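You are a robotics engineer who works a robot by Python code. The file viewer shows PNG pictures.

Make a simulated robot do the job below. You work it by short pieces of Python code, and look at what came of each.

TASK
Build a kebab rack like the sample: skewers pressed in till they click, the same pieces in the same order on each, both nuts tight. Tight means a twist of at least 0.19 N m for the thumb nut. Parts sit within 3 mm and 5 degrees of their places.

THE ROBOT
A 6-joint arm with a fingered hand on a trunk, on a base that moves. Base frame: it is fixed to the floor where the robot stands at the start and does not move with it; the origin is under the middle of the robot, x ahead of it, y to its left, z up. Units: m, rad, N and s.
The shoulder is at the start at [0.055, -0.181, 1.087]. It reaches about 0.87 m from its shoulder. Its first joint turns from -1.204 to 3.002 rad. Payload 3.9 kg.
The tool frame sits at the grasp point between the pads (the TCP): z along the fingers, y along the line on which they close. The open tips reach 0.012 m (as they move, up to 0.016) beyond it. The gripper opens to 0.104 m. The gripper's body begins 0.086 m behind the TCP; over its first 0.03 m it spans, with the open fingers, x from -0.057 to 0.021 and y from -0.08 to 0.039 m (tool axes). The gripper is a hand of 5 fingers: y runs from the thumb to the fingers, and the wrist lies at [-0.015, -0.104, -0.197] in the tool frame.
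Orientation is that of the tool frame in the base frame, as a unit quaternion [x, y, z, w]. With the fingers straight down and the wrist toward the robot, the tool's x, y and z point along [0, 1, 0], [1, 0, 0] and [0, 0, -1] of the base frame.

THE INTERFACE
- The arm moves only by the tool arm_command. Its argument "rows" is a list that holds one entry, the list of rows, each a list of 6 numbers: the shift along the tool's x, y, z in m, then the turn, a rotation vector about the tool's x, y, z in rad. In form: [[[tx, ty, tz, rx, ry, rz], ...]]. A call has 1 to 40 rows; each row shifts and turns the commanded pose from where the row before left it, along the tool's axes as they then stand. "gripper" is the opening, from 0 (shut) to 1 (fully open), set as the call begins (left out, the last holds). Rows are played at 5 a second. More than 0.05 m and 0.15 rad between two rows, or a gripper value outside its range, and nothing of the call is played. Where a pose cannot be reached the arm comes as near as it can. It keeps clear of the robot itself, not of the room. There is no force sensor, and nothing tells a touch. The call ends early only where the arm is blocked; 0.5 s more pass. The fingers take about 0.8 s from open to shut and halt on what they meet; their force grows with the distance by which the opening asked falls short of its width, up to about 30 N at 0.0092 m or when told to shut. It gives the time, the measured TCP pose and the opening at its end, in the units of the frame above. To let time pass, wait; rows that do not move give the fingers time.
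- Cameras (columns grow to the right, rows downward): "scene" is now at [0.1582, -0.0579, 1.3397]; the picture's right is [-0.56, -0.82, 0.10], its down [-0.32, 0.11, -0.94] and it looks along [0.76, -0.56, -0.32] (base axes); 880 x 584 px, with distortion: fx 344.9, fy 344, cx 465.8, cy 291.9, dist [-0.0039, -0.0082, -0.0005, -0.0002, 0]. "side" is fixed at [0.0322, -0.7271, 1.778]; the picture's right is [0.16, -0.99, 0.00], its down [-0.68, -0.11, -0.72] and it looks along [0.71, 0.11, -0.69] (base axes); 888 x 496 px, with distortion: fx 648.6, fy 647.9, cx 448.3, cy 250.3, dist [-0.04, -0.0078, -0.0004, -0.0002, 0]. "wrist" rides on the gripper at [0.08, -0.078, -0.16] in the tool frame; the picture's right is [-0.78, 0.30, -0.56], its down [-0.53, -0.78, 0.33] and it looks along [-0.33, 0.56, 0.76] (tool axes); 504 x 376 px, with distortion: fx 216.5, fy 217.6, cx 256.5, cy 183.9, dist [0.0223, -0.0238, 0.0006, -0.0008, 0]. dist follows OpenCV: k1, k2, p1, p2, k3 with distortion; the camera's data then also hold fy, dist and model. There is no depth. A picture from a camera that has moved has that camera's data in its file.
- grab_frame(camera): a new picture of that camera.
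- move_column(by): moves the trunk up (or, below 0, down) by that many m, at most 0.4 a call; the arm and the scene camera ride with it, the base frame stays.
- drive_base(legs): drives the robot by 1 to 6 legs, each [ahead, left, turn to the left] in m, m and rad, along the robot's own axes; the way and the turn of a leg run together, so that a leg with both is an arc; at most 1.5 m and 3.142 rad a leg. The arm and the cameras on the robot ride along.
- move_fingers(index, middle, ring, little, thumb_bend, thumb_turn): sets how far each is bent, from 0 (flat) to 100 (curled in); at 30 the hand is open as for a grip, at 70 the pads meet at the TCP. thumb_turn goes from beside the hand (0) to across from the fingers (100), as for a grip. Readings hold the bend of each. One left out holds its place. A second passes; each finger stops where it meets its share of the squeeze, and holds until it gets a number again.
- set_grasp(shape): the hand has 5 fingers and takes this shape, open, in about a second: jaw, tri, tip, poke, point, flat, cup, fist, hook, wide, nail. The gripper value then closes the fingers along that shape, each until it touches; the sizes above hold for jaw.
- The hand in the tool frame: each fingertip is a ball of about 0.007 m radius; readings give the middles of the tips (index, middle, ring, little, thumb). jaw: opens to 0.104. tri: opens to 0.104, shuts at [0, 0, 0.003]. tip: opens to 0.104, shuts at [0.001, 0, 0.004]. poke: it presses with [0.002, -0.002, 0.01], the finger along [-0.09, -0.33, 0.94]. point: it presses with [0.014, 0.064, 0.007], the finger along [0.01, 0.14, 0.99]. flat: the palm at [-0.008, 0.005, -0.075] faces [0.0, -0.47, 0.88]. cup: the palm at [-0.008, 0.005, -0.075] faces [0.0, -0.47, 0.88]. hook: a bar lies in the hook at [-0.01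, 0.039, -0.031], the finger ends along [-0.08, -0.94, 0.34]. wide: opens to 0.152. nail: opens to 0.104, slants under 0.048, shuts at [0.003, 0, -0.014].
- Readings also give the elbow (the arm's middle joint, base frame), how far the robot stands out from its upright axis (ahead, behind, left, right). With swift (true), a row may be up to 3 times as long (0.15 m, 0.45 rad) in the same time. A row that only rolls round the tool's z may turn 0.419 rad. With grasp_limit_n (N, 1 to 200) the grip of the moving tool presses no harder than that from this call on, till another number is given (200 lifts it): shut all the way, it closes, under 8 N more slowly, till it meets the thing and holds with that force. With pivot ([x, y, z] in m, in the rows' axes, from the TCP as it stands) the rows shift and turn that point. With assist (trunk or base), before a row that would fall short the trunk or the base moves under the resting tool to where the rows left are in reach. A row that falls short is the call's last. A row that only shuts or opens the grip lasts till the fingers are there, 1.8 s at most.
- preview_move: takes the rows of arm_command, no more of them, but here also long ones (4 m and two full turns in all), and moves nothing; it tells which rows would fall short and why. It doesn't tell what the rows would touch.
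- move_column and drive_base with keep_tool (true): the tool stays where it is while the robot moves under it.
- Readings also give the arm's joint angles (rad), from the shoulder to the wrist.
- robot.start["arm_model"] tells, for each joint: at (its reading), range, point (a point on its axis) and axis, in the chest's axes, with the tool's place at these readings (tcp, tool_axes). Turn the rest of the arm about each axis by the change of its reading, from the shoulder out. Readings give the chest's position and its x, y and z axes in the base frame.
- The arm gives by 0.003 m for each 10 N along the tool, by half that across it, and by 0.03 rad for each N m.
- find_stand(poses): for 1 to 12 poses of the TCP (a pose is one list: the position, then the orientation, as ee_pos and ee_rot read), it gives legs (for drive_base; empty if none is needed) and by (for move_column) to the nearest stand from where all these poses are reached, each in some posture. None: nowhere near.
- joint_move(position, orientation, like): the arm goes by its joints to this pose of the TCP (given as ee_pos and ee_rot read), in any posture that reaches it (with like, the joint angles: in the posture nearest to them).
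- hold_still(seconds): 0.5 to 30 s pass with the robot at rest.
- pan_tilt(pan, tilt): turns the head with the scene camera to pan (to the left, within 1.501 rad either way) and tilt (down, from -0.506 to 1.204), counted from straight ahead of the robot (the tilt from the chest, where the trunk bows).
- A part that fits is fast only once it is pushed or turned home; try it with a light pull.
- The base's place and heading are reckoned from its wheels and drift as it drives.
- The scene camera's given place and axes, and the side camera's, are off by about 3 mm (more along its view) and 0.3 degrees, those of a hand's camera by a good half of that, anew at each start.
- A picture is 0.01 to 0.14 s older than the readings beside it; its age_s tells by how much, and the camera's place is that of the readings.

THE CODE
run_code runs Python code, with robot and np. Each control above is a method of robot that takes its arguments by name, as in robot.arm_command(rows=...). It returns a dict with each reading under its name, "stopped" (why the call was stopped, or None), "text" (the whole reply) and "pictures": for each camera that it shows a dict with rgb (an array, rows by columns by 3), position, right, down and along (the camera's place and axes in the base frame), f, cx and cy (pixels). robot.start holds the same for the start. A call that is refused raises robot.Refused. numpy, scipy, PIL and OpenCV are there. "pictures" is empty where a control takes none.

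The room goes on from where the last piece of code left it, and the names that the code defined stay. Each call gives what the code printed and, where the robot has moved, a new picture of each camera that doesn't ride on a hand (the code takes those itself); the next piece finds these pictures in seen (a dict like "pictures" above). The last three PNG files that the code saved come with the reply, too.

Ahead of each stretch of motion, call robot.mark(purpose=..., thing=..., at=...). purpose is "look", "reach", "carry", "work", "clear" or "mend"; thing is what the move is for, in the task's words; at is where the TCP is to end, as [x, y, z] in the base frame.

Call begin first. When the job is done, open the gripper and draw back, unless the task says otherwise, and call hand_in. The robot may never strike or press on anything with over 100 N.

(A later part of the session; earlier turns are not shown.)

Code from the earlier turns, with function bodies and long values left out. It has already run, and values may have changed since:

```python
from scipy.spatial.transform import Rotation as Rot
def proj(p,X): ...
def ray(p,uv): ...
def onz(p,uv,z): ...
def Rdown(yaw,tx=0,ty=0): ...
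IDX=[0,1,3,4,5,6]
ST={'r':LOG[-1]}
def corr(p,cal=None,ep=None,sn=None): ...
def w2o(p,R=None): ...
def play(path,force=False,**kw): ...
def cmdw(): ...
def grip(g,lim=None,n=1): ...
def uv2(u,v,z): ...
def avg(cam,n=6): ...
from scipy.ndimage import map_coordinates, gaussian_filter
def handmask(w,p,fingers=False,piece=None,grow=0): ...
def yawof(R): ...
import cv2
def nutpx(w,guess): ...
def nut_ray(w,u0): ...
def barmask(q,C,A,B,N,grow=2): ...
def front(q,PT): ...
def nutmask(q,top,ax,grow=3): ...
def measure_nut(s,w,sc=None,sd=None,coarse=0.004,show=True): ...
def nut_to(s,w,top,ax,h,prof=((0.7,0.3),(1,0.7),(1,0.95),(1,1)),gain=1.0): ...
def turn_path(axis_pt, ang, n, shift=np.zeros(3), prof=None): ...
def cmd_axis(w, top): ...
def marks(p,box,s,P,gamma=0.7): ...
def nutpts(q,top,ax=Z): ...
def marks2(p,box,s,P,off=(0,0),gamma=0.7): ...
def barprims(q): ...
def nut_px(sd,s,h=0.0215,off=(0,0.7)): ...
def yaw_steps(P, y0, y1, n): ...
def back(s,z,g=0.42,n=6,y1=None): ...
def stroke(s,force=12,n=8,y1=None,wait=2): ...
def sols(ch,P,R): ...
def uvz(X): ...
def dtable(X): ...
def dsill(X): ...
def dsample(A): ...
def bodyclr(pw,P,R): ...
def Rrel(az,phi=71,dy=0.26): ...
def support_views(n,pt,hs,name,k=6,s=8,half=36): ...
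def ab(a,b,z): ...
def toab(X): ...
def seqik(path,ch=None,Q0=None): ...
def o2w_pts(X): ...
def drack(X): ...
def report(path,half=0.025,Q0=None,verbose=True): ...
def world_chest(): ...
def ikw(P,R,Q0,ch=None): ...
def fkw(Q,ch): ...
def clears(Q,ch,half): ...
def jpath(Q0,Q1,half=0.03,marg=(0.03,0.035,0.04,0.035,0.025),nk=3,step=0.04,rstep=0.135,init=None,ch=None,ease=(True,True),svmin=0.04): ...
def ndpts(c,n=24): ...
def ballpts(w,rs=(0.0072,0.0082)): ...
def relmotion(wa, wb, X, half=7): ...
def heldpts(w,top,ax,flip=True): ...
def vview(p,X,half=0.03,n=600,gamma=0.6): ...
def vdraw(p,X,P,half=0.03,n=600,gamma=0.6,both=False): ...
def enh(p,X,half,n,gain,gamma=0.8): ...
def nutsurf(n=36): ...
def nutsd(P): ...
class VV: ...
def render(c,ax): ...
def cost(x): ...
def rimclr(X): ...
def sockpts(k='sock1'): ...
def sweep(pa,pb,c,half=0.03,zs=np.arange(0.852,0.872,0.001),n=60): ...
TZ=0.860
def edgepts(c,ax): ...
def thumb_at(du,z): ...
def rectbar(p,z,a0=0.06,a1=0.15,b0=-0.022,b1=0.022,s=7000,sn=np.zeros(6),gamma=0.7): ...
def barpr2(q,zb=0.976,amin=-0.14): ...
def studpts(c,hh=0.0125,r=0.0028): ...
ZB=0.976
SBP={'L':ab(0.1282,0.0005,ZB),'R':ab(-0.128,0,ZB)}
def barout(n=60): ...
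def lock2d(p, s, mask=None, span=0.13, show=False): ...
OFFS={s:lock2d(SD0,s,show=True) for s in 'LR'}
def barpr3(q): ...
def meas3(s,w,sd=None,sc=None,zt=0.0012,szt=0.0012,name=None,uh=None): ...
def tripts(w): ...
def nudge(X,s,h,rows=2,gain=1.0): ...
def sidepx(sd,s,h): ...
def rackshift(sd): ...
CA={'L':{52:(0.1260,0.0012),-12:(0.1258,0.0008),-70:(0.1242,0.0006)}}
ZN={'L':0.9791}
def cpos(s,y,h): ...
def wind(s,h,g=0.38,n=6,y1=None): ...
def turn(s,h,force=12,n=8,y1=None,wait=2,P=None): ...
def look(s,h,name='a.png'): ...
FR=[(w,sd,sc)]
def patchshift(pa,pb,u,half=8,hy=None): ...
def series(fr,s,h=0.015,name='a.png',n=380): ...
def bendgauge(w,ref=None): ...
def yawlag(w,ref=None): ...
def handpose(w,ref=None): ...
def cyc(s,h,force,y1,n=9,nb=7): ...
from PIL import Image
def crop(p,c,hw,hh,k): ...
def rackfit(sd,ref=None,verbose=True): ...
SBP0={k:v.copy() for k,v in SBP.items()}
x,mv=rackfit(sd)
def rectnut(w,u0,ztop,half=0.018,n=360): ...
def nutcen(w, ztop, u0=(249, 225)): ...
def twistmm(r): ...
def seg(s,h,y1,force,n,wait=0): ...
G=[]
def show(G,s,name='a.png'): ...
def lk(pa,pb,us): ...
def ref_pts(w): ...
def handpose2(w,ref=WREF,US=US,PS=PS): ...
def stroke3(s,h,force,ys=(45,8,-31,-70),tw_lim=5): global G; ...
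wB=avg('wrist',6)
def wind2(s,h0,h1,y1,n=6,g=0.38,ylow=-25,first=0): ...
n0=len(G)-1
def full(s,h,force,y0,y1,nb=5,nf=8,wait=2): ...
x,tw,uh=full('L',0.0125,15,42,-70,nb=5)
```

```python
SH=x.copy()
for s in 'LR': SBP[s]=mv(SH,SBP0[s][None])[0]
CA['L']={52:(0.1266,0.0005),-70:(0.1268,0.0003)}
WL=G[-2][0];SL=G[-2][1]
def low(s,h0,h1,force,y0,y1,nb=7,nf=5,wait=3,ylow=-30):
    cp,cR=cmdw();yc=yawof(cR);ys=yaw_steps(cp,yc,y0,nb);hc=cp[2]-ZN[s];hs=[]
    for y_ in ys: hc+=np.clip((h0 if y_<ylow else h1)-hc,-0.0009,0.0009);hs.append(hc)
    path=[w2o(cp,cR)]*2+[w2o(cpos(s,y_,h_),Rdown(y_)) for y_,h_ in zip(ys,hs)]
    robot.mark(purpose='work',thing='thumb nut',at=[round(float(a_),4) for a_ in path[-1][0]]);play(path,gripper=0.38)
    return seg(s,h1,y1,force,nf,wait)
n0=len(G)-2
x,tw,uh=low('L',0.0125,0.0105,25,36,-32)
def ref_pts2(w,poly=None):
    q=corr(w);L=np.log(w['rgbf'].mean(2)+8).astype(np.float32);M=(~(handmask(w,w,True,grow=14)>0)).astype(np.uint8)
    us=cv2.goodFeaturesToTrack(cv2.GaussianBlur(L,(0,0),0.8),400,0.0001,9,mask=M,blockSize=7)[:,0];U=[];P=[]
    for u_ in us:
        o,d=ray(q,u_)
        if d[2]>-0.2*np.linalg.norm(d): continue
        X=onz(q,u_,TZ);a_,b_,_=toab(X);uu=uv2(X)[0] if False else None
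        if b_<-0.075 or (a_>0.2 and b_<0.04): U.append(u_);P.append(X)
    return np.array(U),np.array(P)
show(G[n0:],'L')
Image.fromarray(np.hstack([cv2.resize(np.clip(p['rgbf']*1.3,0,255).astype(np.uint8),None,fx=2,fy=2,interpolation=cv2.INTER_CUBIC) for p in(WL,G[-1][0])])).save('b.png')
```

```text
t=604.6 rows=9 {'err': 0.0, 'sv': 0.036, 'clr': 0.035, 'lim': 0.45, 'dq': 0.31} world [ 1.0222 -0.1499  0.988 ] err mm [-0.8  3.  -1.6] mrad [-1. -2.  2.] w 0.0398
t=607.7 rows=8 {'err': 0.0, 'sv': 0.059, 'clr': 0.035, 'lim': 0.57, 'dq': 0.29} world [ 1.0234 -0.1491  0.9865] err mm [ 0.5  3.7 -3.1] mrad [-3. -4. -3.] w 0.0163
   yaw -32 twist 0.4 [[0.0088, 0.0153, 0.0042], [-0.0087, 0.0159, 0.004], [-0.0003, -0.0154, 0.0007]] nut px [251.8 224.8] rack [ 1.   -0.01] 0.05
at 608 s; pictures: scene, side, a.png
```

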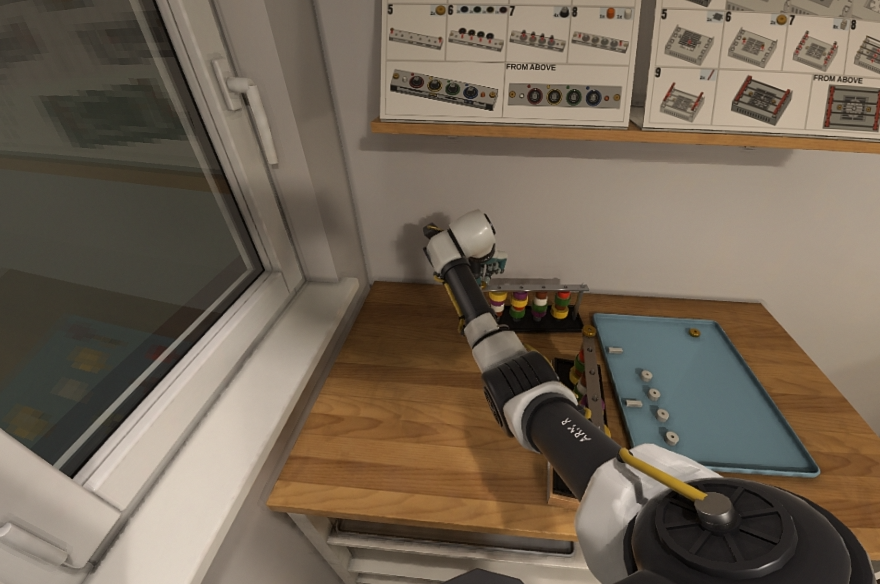

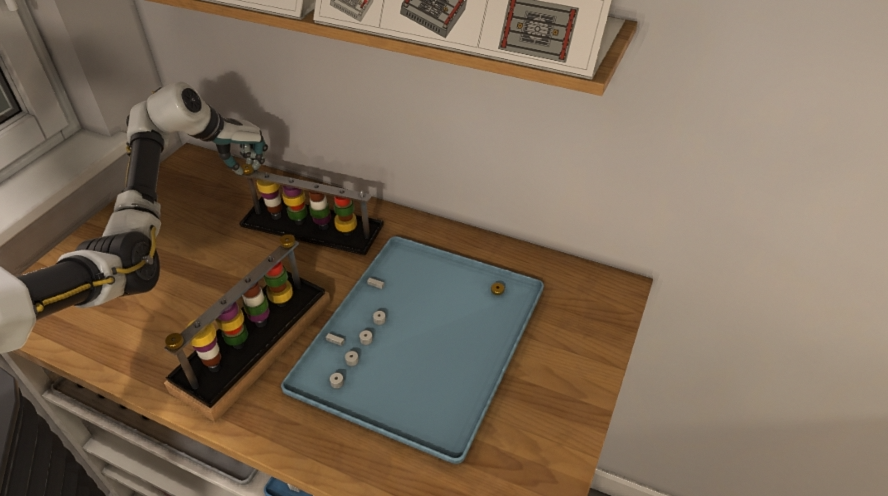

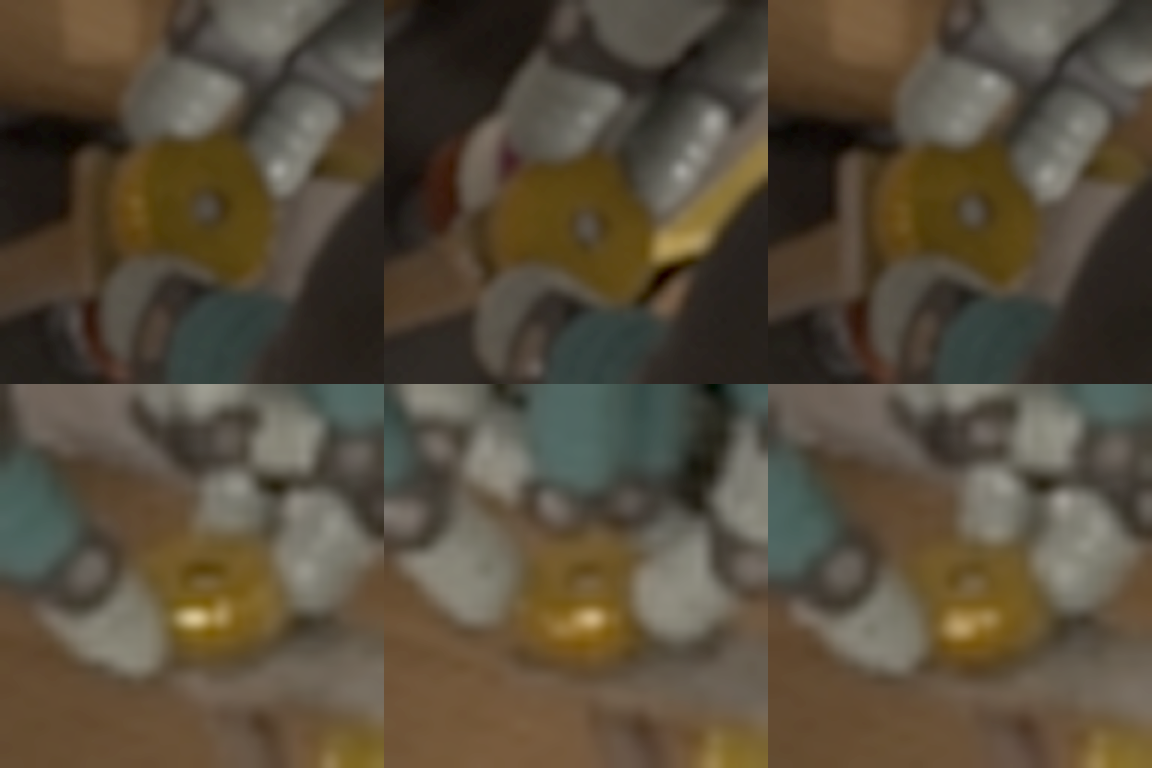

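```python
def holestat(w):
    uh=nutcen(w,0);I=w['rgbf'];yy,xx=np.mgrid[int(uh[1])-8:int(uh[1])+9,int(uh[0])-8:int(uh[0])+9];rr_=np.hypot(xx-uh[0],yy-uh[1]);v=I[yy,xx];bg=np.median(v[(rr_>5.2)&(rr_<7)],axis=0);m=rr_<5.2
    dB=(v[...,2]-bg[2])[m].sum();dR=(v[...,0]-bg[0])[m].sum();return uh.round(1),round(dB/bg[0],2),round(dR/bg[0],2),round(float(v[rr_<1.3][:,2].mean()/bg[0]),2)
for i,f_ in enumerate(FR): print('FR',i,*holestat(f_[0]))
for i,g_ in enumerate(G): print('G',i,g_[2],*holestat(g_[0]))
def up(p,c,h=9,k=22):
    g=np.linspace(-h,h,2*h*k);xx,yy=np.meshgrid(g,g);return np.stack([map_coordinates(p['rgbf'][...,c_],[yy+c[1],xx+c[0]],order=3) for c_ in range(3)],-1)
ims=[]
for i in(1,4,7,9):
    sd=G[i][1];x_,_=rackfit(sd,verbose=False);Xs=mv(x_,SBP0['L'][None])[0]+[0,0,0.013];ims.append(up(sd,proj(corr(sd),Xs)[0]+OFFS['L']))
sd=G[9][1];ims.append(up(sd,np.array([289,241.])))
ims2=[up(G[i][0],nutcen(G[i][0],0)) for i in(1,4,7,9)]+[up(sd,np.array([174.5,340]))]
I=np.vstack([np.hstack(ims),np.hstack(ims2)]);I[198::396,::8]=(0,255,0);Image.fromarray((255*np.clip(I/200.,0,1)**0.8).astype(np.uint8)).save('a.png')
```

```text
FR 0 [249.9 224.3] -0.66 -10.95 0.01
FR 1 [250.1 226.2] -1.28 -14.1 0.01
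FR 2 [249.9 224.3] -1.69 -13.73 0.01
FR 3 [249.9 224.9] -0.82 -16.03 0.01
FR 4 [249.8 226.4] 0.35 -9.8 0.03
FR 5 [248.2 227.1] 0.69 -10.18 0.03
FR 6 [249.5 227. ] 0.16 -11.41 0.02
FR 7 [249.2 225.9] 2.19 -12.08 0.09
FR 8 [250.1 225.3] 2.71 -12.72 0.16
FR 9 [244.3 223.2] 3.92 -11.09 0.28
G 0 8 [250.9 227. ] 5.03 -12.38 0.37
G 1 -31 [250.8 226.8] 5.57 -10.79 0.42
G 2 -70 [250.8 226.8] 7.0 -9.37 0.47
G 3 8 [250. 226.] 6.57 -10.41 0.49
G 4 -31 [248.9 226.4] 8.56 -10.34 0.51
G 5 -70 [254.7 239.2] 2.73 -3.47 1.25
G 6 4 [252.8 224.5] 7.82 -11.61 0.58
G 7 -32 [252.3 224.3] 9.85 -6.69 0.61
G 8 -70 [251.5 227.6] 10.23 -7.08 0.64
G 9 -32 [251.8 224.8] 12.14 -4.25 0.73
at 608 s; pictures: a.png
```

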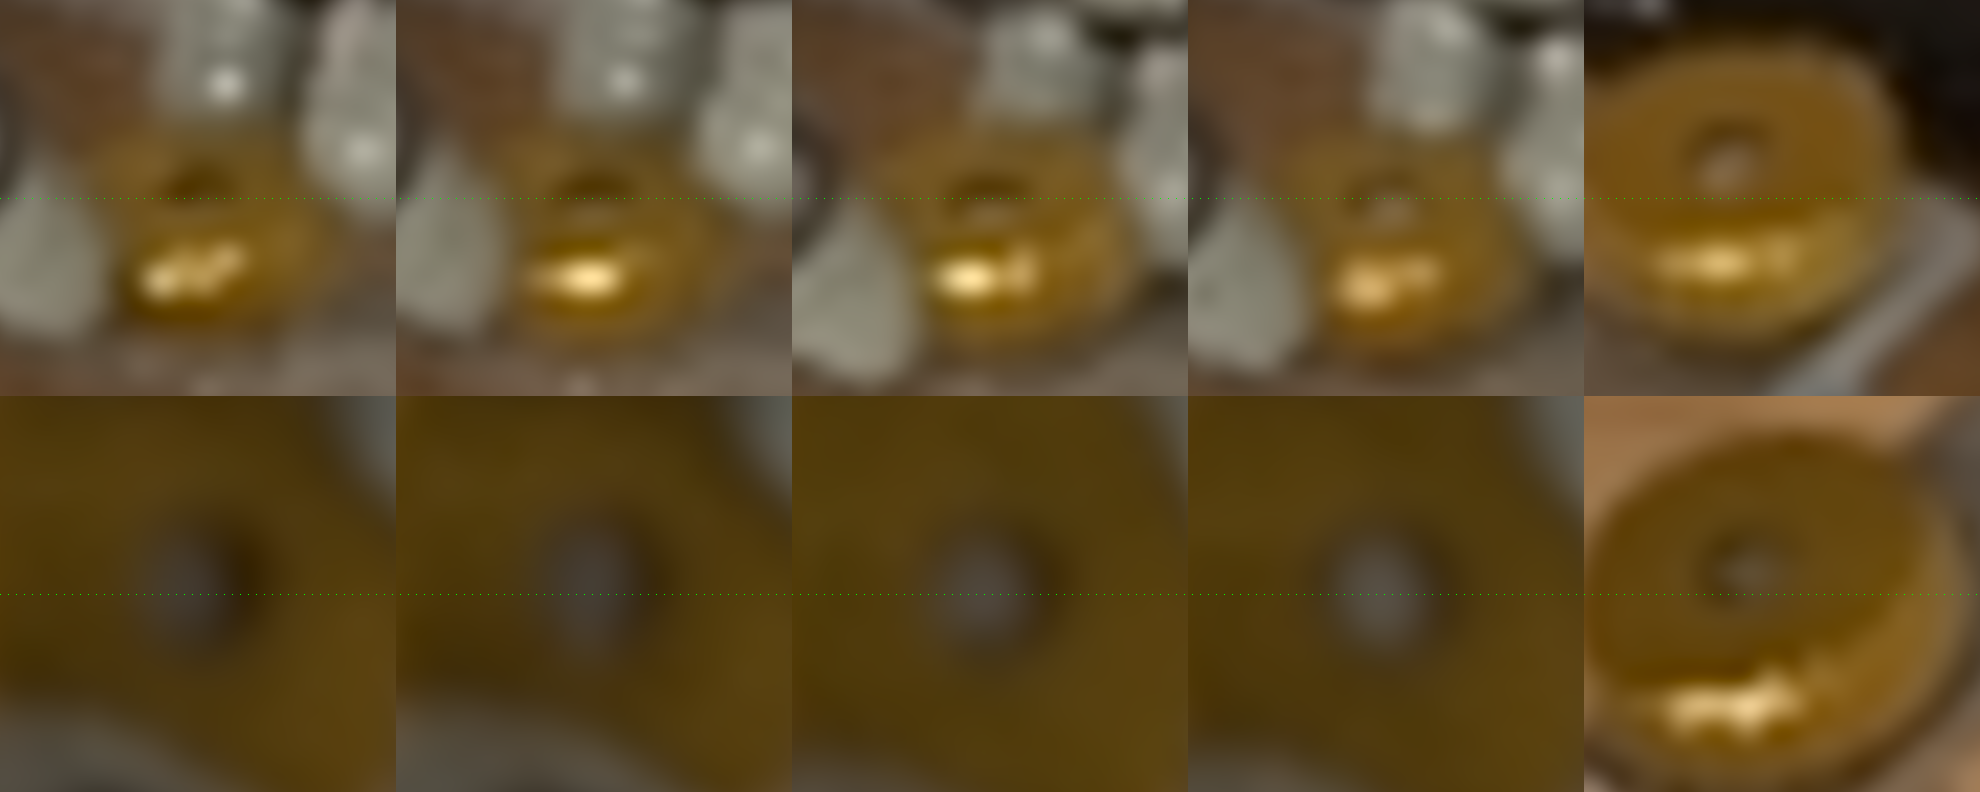

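```python
def low(s,h0,h1,force,y0,y1,nb=4,nf=5,wait=2,ylow=-30,first=1):
    cp,cR=cmdw();yc=yawof(cR);ys=yaw_steps(cp,yc,y0,nb);hc=cp[2]-ZN[s];hs=[]
    for y_ in ys: hc+=np.clip((h0 if y_<ylow else h1)-hc,-0.0009,0.0009);hs.append(hc)
    path=[w2o(cp,cR)]*first+[w2o(cpos(s,y_,h_),Rdown(y_)) for y_,h_ in zip(ys,hs)]
    robot.mark(purpose='work',thing='thumb nut',at=[round(float(a_),4) for a_ in path[-1][0]]);play(path,gripper=0.38)
    out=seg(s,h1,y1,force,nf,wait);print('   hole',*holestat(G[-1][0]));return out
UL,PL=ref_pts2(WL);print(len(UL),handpose2(G[9][0],WL,UL,PL),handpose2(G[1][0],WL,UL,PL),handpose2(G[4][0],WL,UL,PL))
x,tw,uh=low('L',0.0105,0.0105,25,36,-32,nb=5)
print(handpose2(G[-1][0],WL,UL,PL));show([G[7],G[9],G[-1]],'L')
```

```text
180 (array([-0. , -0.8, -1. ,  1.4, -4.2,  2.2]), 0.07) (array([  1.6,   1.2,  -4.5,   3.9,  -2. , -13.1]), 0.1) (array([  0.3,   0.6,  -5.5,   4.9,  -5.4, -17.9]), 0.1)
t=610.3 rows=6 {'err': 0.0, 'sv': 0.059, 'clr': 0.035, 'lim': 0.57, 'dq': 0.3} world [ 1.023  -0.1506  0.9873] err mm [ 0.   2.3 -2.3] mrad [-3. -5.  1.] w 0.0392
t=612.8 rows=7 {'err': 0.0, 'sv': 0.059, 'clr': 0.035, 'lim': 0.57, 'dq': 0.3} world [ 1.0243 -0.1467  0.987 ] err mm [ 1.4  6.1 -2.6] mrad [ 2. -3.  2.] w 0.015
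   yaw -32 twist 2.4 [[0.0086, 0.0131, 0.0038], [-0.0082, 0.0176, 0.0039], [-0.0022, -0.0151, 0.0014]] nut px [253.9 225.6] rack [ 1.02 -0.03] 0.06
   hole [253.9 225.6] 9.9 -7.76 0.61
(array([ 2.1, -1.3, -0.8,  1.3, -1. , -0.6]), 0.08)
at 613 s; pictures: scene, side, a.png
```

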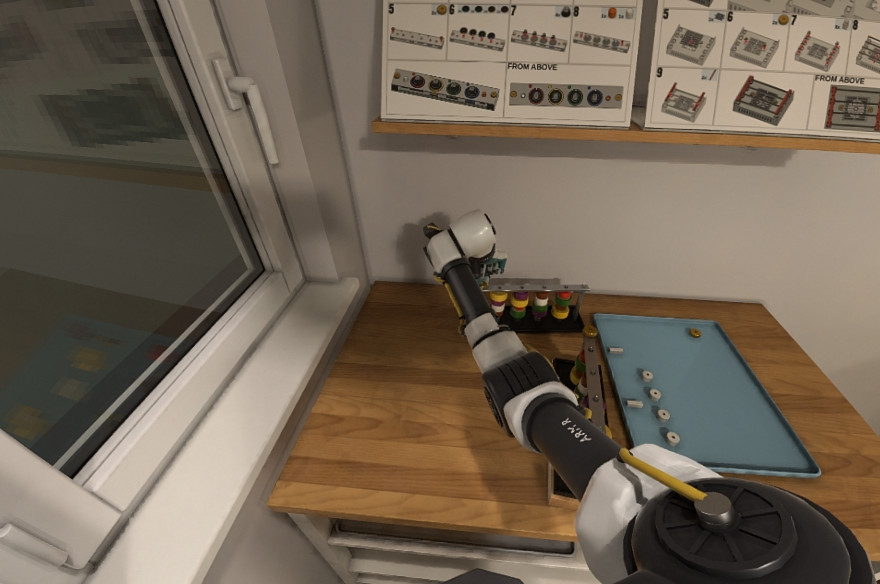

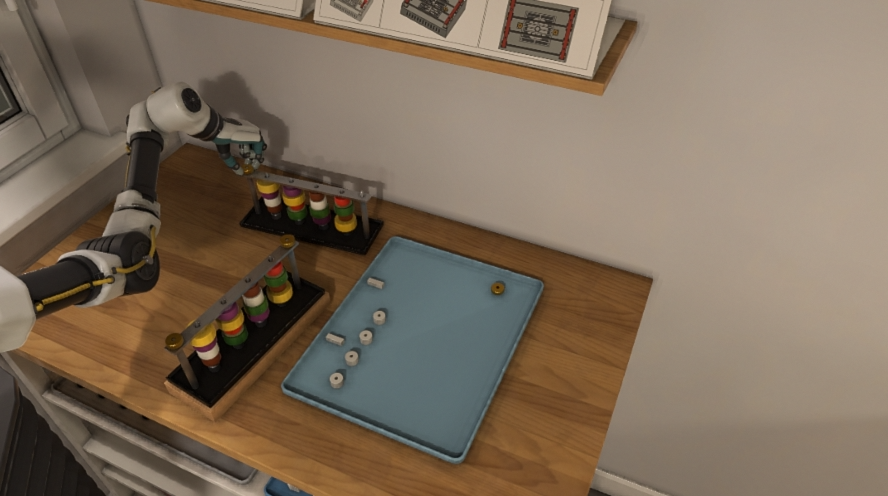

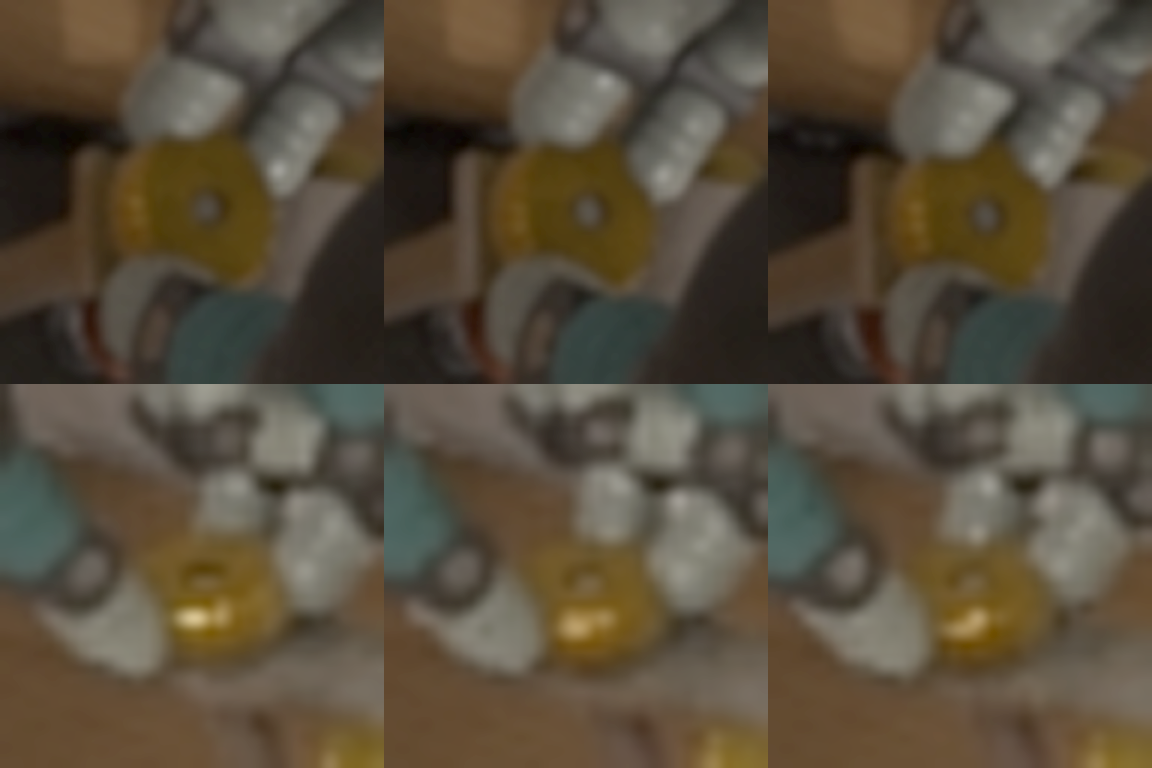

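```python
def release(s,ref=None):
    robot.mark(purpose='work',thing='thumb nut',at=[round(float(a_),4) for a_ in ST['cmd'][0]])
    wA=G[-1][0];grip(0.38);wB=avg('wrist',8);sdB=avg('side',16);U,P=ref_pts2(wA);print('   spring-back',*handpose2(wB,wA,U,P),'hole',*holestat(wB));O.append((wB,sdB,0,0))
O=[];release('L')
x,tw,uh=low('L',0.0105,0.0100,28,21,-32,nb=4,nf=4,first=0)
print(handpose2(G[-1][0],WL,UL,PL));show([G[9],G[10],O[-1],G[-1]],'L')
```

```text
t 614.3 w 0.0417 [55.0, 55.0, 96.0, 96.0, 53.0, 100.0] [[0.0077, 0.0263, 0.0038], [-0.0099, 0.0273, 0.0037], [-0.0254, -0.0071, -0.0565], [-0.0363, -0.0079, -0.0621], [0.0004, -0.0282, 0.0028]]
   spring-back [-4.3  0.4  0.4  5.9 -0.8  0.6] 0.09 hole [250.5 223.1] 12.0 -7.37 0.7
t=615.6 rows=4 {'err': 0.0, 'sv': 0.072, 'clr': 0.036, 'lim': 0.61, 'dq': 0.29} world [ 1.0228 -0.151   0.9866] err mm [-0.2  1.9 -2.5] mrad [-2. -6.  1.] w 0.0417
t=618.7 rows=6 {'err': 0.0, 'sv': 0.073, 'clr': 0.034, 'lim': 0.57, 'dq': 0.29} world [ 1.0231 -0.147   0.9864] err mm [ 0.2  5.8 -2.7] mrad [ 5. -4.  9.] w 0.0154
   yaw -32 twist 9.6 [[0.0098, 0.0106, 0.0034], [-0.0088, 0.0188, 0.003], [-0.0091, -0.0134, 0.0011]] nut px [255.4 224.2] rack [ 0.98 -0.05] 0.07
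   hole [255.4 224.2] 11.37 -5.28 0.68
(array([ 2.5, -2.4,  0.8,  4.2,  2.6, -7.9]), 0.1)
at 619 s; pictures: scene, side, a.png
```

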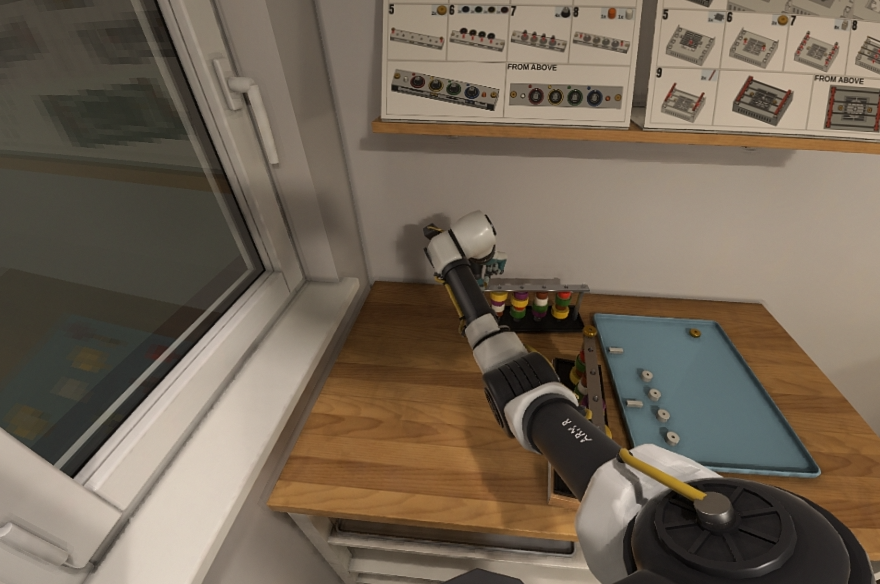

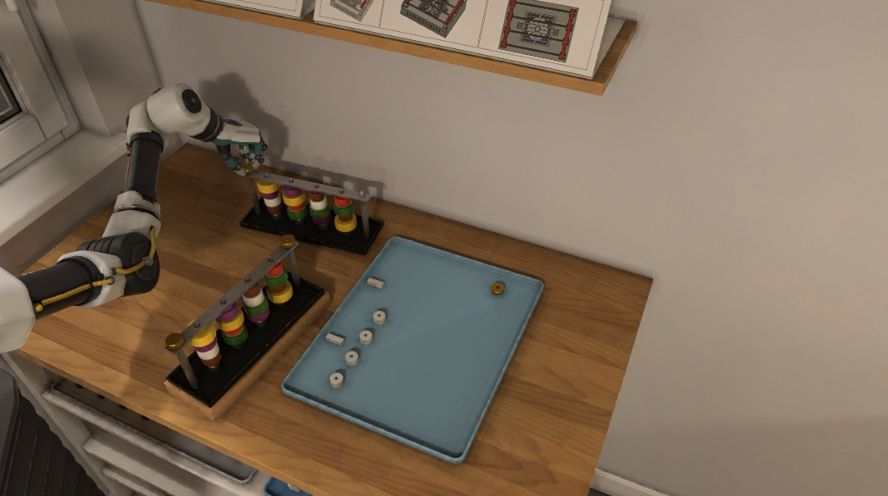

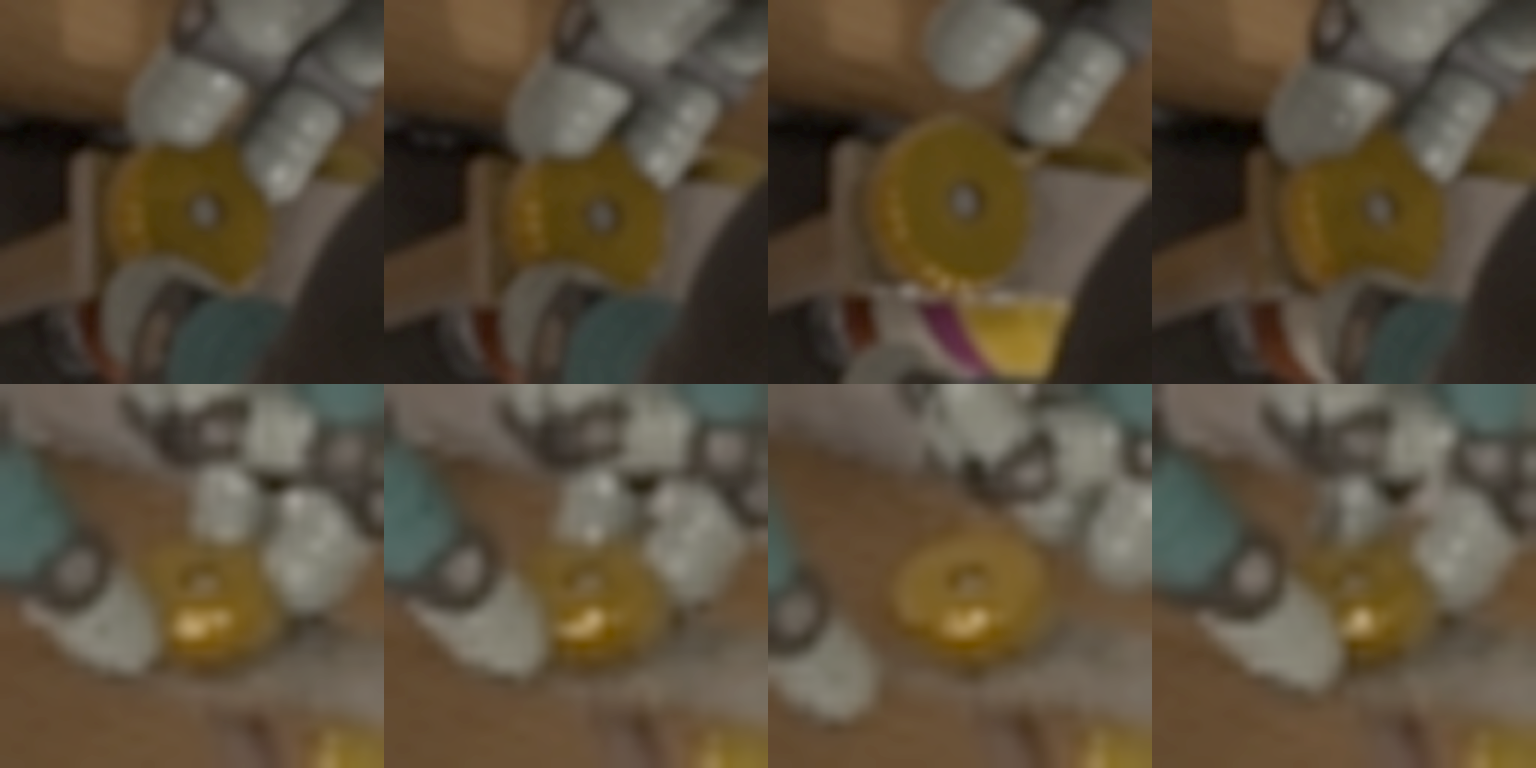

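```python
release('L');r=O[-1][0]['read'];print(G[-1][0]['read']['ee_rot'],r['ee_rot'],G[-1][0]['read']['ee_pos'],r['ee_pos']);print(handpose2(O[-1][0],WL,UL,PL),handpose2(O[-2][0],WL,UL,PL));x,_=rackfit(O[-1][1])
show([O[-2],G[-1],O[-1]],'L')
```

```text
t 620.0 w 0.0403 [54.0, 55.0, 96.0, 97.0, 55.0, 100.0] [[0.0093, 0.0272, 0.0036], [-0.0088, 0.0267, 0.0034], [-0.0249, -0.0068, -0.0558], [-0.037, -0.0081, -0.0639], [-0.0014, -0.0285, 0.0038]]
   spring-back [-3.5  1.3 -1.   3.1 -8.5  7.1] 0.09 hole [251.5 223.5] 11.42 -8.39 0.73
[0.872, 0.489, 0.003, -0.001] [0.874, 0.485, 0.0, 0.0] [1.0217, -0.1463, 0.9864] [1.0219, -0.1495, 0.9882]
(array([-1. , -1.3, -0.3,  5.6, -5.6, -0.7]), 0.08) (array([-2. , -1. , -0.5,  7. , -1.7, -0.1]), 0.1)
rack left/away mm [ 0.98 -0.06] turn deg 0.07 res {'post R': [-0.01, -0.03], 'stack4': [-0.0, 0.02], 'stack2': [0.11, 0.03], 'stack1': [0.03, -0.02], 'baseL': [-0.11, 0.02], 'baseR': [-0.01, -0.01], 'stack3': [0.02, 0.01], 'backR': [-0.03, -0.0], 'backL': [0.01, -0.02]}
at 620 s; pictures: scene, side, a.png
```

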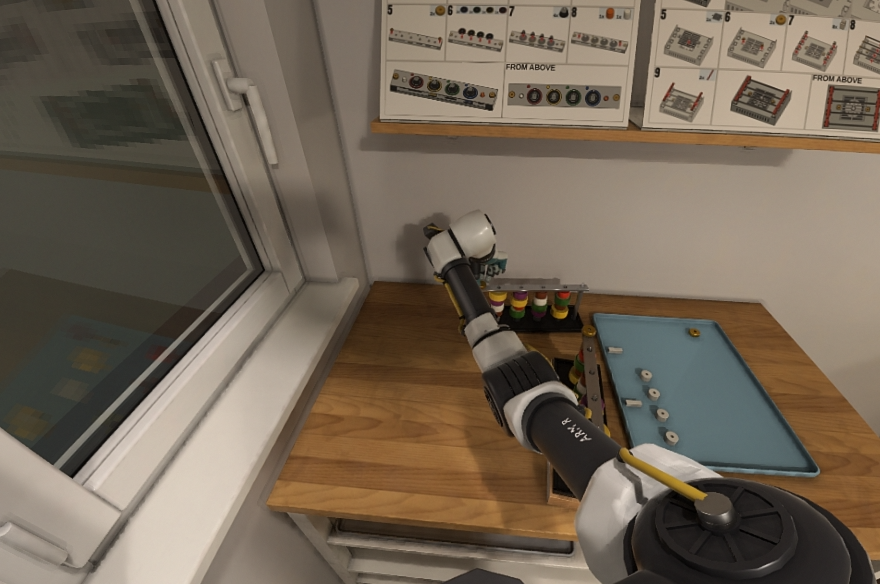

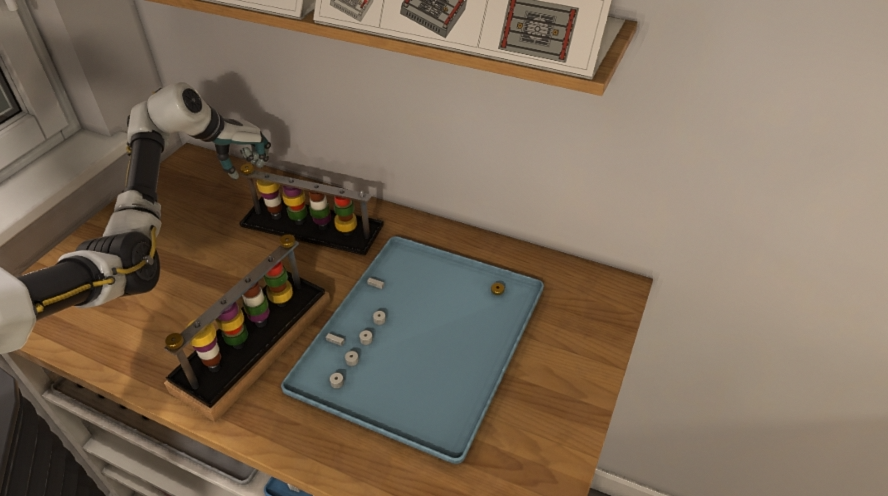

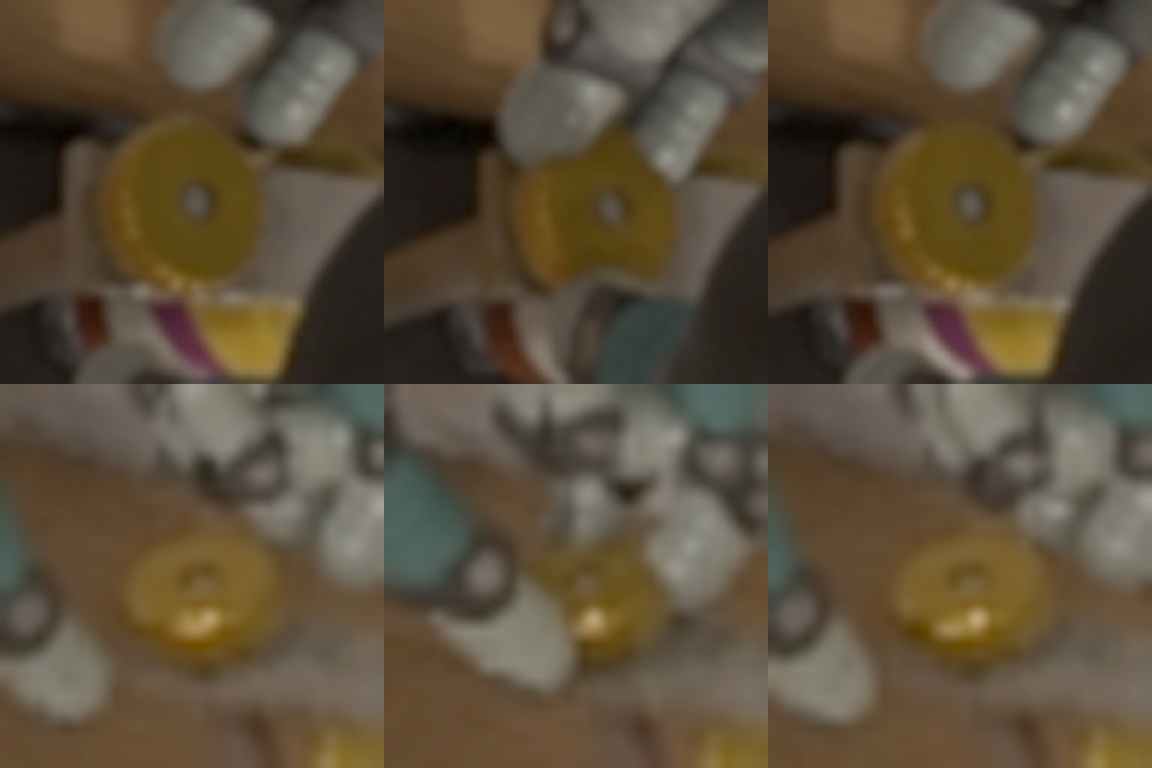

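```python
AM=robot.start['arm_model'];print({k:(v if k!='joints' else None) for k,v in AM.items()} if isinstance(AM,dict) else AM)
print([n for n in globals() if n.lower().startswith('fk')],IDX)
for nm,a_,b_ in[('climb',G[5][0],wB),('G10',G[10][0],O[0][0]),('G11',G[11][0],O[1][0])]:
    ra,rb=a_['read'],b_['read'];print(nm,(np.array(rb['joint angles'])-ra['joint angles']).round(3),((np.array(rb['chest position'])-ra['chest position'])*1e3).round(1),(Rot.from_matrix(np.array(rb['chest axes']).T@np.array(ra['chest axes'])).as_rotvec()*1e3).round(1))
```

```text
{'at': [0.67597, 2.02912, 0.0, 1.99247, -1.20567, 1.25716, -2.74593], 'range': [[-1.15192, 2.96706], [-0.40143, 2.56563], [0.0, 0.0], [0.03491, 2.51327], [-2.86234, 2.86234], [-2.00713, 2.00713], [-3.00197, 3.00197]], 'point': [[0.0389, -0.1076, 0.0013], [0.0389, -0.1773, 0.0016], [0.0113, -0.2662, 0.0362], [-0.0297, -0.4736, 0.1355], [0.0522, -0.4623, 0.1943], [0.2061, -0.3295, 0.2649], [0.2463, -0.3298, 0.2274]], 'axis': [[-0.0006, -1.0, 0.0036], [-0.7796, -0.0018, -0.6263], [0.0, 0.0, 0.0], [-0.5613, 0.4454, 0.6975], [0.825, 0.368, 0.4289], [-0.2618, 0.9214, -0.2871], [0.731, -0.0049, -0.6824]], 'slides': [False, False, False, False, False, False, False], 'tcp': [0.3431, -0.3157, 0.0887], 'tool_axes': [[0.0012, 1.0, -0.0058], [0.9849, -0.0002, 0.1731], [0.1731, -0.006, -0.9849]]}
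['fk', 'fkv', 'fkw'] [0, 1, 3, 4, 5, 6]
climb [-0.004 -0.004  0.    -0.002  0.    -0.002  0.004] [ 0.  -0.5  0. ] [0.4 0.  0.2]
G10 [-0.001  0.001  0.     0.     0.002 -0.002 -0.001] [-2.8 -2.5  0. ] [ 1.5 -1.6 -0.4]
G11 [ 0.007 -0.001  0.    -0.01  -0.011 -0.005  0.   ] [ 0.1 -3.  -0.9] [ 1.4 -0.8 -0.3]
at 620 s; pictures: none, as the robot has not moved
```

```python
def fkfull(r):
    q=np.array(r['joint angles']);p=np.array(AM['tcp']);R=np.array(AM['tool_axes']).T
    for j in range(6,-1,-1):
        ax=np.array(AM['axis'][j])
        if not ax.any(): continue
        Rj=Rot.from_rotvec(ax/np.linalg.norm(ax)*(q[j]-AM['at'][j])).as_matrix();c=np.array(AM['point'][j]);p=c+Rj@(p-c);R=Rj@R
    C=np.array(r['chest axes']).T;return np.array(r['chest position'])+C@p,C@R
def give(r):
    p,R=fkfull(r);Rm=Rot.from_quat(r['ee_rot']).as_matrix();return np.r_[(np.array(r['ee_pos'])-p)@Rm,Rot.from_matrix(R.T@Rm).as_rotvec()]*1e3
for nm,w_ in [('G7',G[7][0]),('G9',G[9][0]),('G10',G[10][0]),('O0',O[0][0]),('G11',G[11][0]),('O1',O[1][0]),('G5',G[5][0]),('wB',wB),('FR8',FR[8][0]),('FR9',FR[9][0])]:
    r=w_['read'];p,R=fkfull(r);p0,R0=fkfull(G[7][0]['read'])
    print(nm,give(r).round(1),'fk rel G7',(np.r_[(p-p0)@R0,Rot.from_matrix(R0.T@R).as_rotvec()]*1e3).round(1),r['joint angles'],r['chest position'])
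```

```text
G7 [-1.   3.4  2.9  2.5  2.4  1. ] fk rel G7 [ 0.  0.  0.  0.  0. -0.] [0.846, 0.318, 0.0, 1.063, -0.236, -1.438, 0.766] [0.2509, 0.0238, 1.2767]
G9 [-0.3  2.8  4.3  4.5  1.1  1.2] fk rel G7 [-1.3 -1.1 -2.  -0.1 -2.1 -0.3] [0.848, 0.316, 0.0, 1.065, -0.239, -1.443, 0.764] [0.2497, 0.0225, 1.277]
G10 [-0.7  2.6  2.7  4.   1.8 -1.7] fk rel G7 [ 1.6 -1.4 -0.9  2.9  0.9 -1.8] [0.846, 0.318, 0.0, 1.07, -0.232, -1.445, 0.764] [0.2515, 0.0249, 1.2765]
O0 [-0.6  4.6  3.3  1.8  1.3 -0.4] fk rel G7 [-2.5 -2.4 -1.1  5.1  1.4 -1.3] [0.845, 0.319, 0.0, 1.07, -0.23, -1.447, 0.763] [0.2487, 0.0224, 1.2765]
G11 [-2.3  2.8  2.6  2.9  0.  -1.6] fk rel G7 [ 2.3 -2.5 -0.3  4.8  5.4 -9.1] [0.841, 0.319, 0.0, 1.073, -0.223, -1.44, 0.761] [0.2509, 0.0252, 1.2776]
O1 [-0.9  2.1  1.5  4.   2.4 -0.2] fk rel G7 [-1.7  0.2 -0.9  4.8 -3.3 -1.6] [0.848, 0.318, 0.0, 1.063, -0.234, -1.445, 0.761] [0.251, 0.0222, 1.2767]
G5 [-0.9  0.7  3.   2.9 -2.1 -0.6] fk rel G7 [ -1.4   3.7  -9.9  -3.5  -0.4 660.4] [1.14, 0.229, 0.0, 0.513, -0.548, -1.543, 1.424] [0.2506, 0.0231, 1.2772]
wB [ 0.9  2.6  3.4  1.2 -0.9 -1.4] fk rel G7 [ -0.7   1.2  -6.2   0.5  -4.5 661.2] [1.136, 0.225, 0.0, 0.511, -0.548, -1.545, 1.428] [0.2506, 0.0226, 1.2772]
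FR8 [ 1.7  2.8  3.9  5.5 -0.6 -0.4] fk rel G7 [ -3.4  -1.1  -4.4   2.8  -5.1 664.1] [1.124, 0.227, 0.0, 0.529, -0.543, -1.553, 1.426] [0.2492, 0.0228, 1.2774]
FR9 [ 0.7  1.5  3.5  7.  -1.2  0.7] fk rel G7 [ -5.9  -0.5  -3.9   0.3  -7.8 666.9] [1.121, 0.229, 0.0, 0.531, -0.545, -1.555, 1.426] [0.2488, 0.0223, 1.2768]
at 620 s; pictures: none, as the robot has not moved
```

```python
def geom(w,h=0.0128):
    uh=nutcen(w,0,(252,224));im,xt=rectnut(w,uh,ZB+h,n=4);c=xt[:2]+[-0.0012,0.0014];t=np.array(w['read']['fingertips'])[[0,1,4],:2]-c
    ang=np.degrees(np.arctan2(t[:,0]*[1,1,-1],t[:,1]*[1,1,-1]));return 'nut',(c*1e3).round(1),'angles',ang.round(0),'dist',(np.linalg.norm(t,axis=1)*1e3).round(1),w['read']['bend'],w['read']['chest position']
for i in(7,9,10,11): print(i,*geom(G[i][0]))
n0=len(G)
x,tw,uh=low('L',0.0100,0.0100,22,36,13,nb=5,nf=2,first=0);print(*geom(G[-1][0]))
for y1 in(-10,-32):
    if np.abs(x[:2]-SH[:2]).max()>0.001 or abs(x[2]-SH[2])>0.01 or tw>12: print('halt');break
    x,tw,uh=seg('L',0.0100,y1,22,2,0);print(*geom(G[-1][0]))
show(G[n0:],'L')
```

```text
7 nut [-0.5  1. ] angles [ 36. -29.  -1.] dist [15.9 18.1 15.7] [64.0, 63.0, 100.0, 100.0, 63.0, 100.0] [0.2509, 0.0238, 1.2767]
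9 nut [-0.7  0.8] angles [ 33. -28.  -2.] dist [17.3 17.  16.3] [64.0, 63.0, 100.0, 100.0, 63.0, 100.0] [0.2497, 0.0225, 1.277]
10 nut [-3.2  1.5] angles [ 46. -17.  -4.] dist [16.6 16.9 16.6] [66.0, 62.0, 100.0, 100.0, 64.0, 100.0] [0.2515, 0.0249, 1.2765]
11 nut [-3.5  2.7] angles [ 59. -18.  19.] dist [15.4 16.9 17.1] [68.0, 62.0, 100.0, 100.0, 64.0, 100.0] [0.2509, 0.0252, 1.2776]
t=621.5 rows=5 {'err': 0.0, 'sv': 0.06, 'clr': 0.034, 'lim': 0.6, 'dq': 0.29} world [ 1.0233 -0.1505  0.988 ] err mm [ 0.3  2.4 -1.1] mrad [-4. -7.  1.] w 0.0402
t=623.8 rows=4 {'err': 0.0, 'sv': 0.059, 'clr': 0.035, 'lim': 0.63, 'dq': 0.26} world [ 1.0218 -0.1472  0.9867] err mm [-1.1  5.7 -2.4] mrad [ 3. -5.  8.] w 0.0174
   yaw 13 twist 6.5 [[0.0087, 0.0122, 0.0033], [-0.0092, 0.0178, 0.0038], [-0.0068, -0.0145, 0.0022]] nut px [255.5 225.3] rack [ 0.96 -0.01] 0.01
   hole [255.5 225.3] 10.09 -10.18 0.69
nut [-3.6  1.6] angles [ 49. -19.  11.] dist [16.3 17.1 16.4] [67.0, 63.0, 100.0, 100.0, 63.0, 100.0] [0.2497, 0.0225, 1.2763]
t=624.7 rows=2 {'err': 0.0, 'sv': 0.083, 'clr': 0.037, 'lim': 0.63, 'dq': 0.21} world [ 1.0269 -0.1466  0.9881] err mm [ 4.   6.2 -1. ] mrad [14. -7.  9.] w 0.0139
   yaw -10 twist -11.3 [[0.0061, 0.0066, 0.0013], [-0.0093, 0.0128, 0.0021], [0.0097, 0.0031, -0.0039]] nut px [249.  232.2] rack [-1.57 -2.  ] 0.55
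nut [-2.5 -6.4] angles [  34.  -19. -128.] dist [15.6 20.3 15.5] [71.0, 67.0, 100.0, 100.0, 75.0, 98.0] [0.2513, 0.0243, 1.2778]
halt
at 625 s; pictures: scene, side, a.png
```

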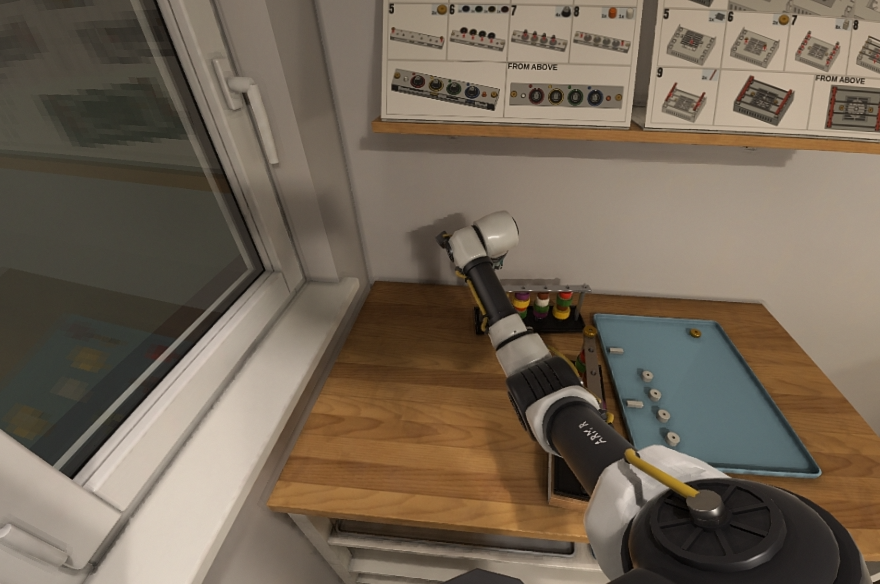

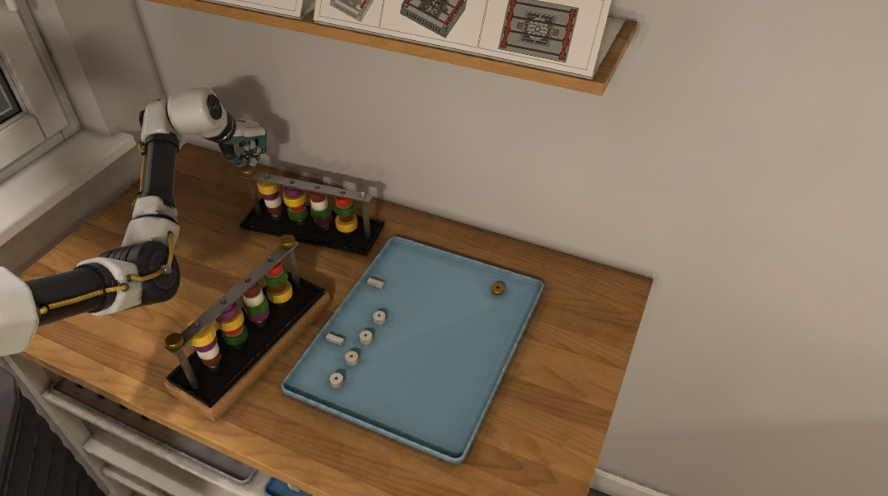

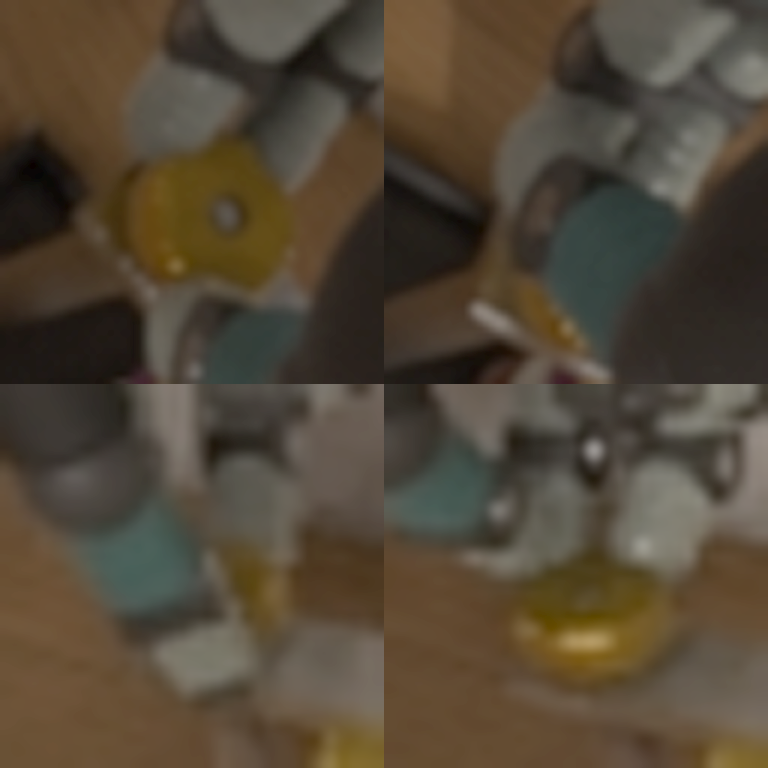

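```python
cp,cR=cmdw();P=ab(0.1245,-0.002,cp[2]+0.011)
path=[w2o(cp+[0,0,0.006],cR),w2o(cp+[0,0,0.011],Rdown(-12)),w2o(P,Rdown(-18))]
robot.mark(purpose='mend',thing='thumb nut',at=[round(float(a_),4) for a_ in path[-1][0]]);play(path,gripper=0.38)
w=avg('wrist',8);sd=avg('side',16);x,_=rackfit(sd);O.append((w,sd,0,0));print(w['read']['fingertips'],w['read']['bend'])
for s in 'LR': print(s,(toab(mv(x,SBP0[s][None])[0])*1e3).round(2))
show(O,'L')
```

```text
t=625.8 rows=3 {'err': 0.0, 'sv': 0.086, 'clr': 0.046, 'lim': 0.58, 'dq': 0.1} world [ 1.0201 -0.1517  0.9986] err mm [-0.1  2.9 -1.5] mrad [ 1. -4.  2.] w 0.0411
rack left/away mm [-2.23 -3.62] turn deg 1.14 res {'post R': [-0.04, 0.17], 'stack4': [0.02, 0.01], 'stack2': [0.04, 0.01], 'stack1': [0.02, -0.1], 'baseL': [0.16, -0.04], 'baseR': [0.19, -0.06], 'stack3': [-0.05, 0.0], 'backR': [-0.22, 0.01], 'backL': [-0.41, 0.05]}
[[0.009, 0.0272, 0.0042], [-0.009, 0.027, 0.0041], [-0.0249, -0.0066, -0.0557], [-0.0353, -0.0086, -0.0623], [-0.0005, -0.0292, 0.0025]] [55.0, 55.0, 95.0, 96.0, 55.0, 100.0]
L [125.96  -5.66 976.  ]
R [-130.2    -1.08  976.  ]
at 626 s; pictures: scene, side, a.png
```

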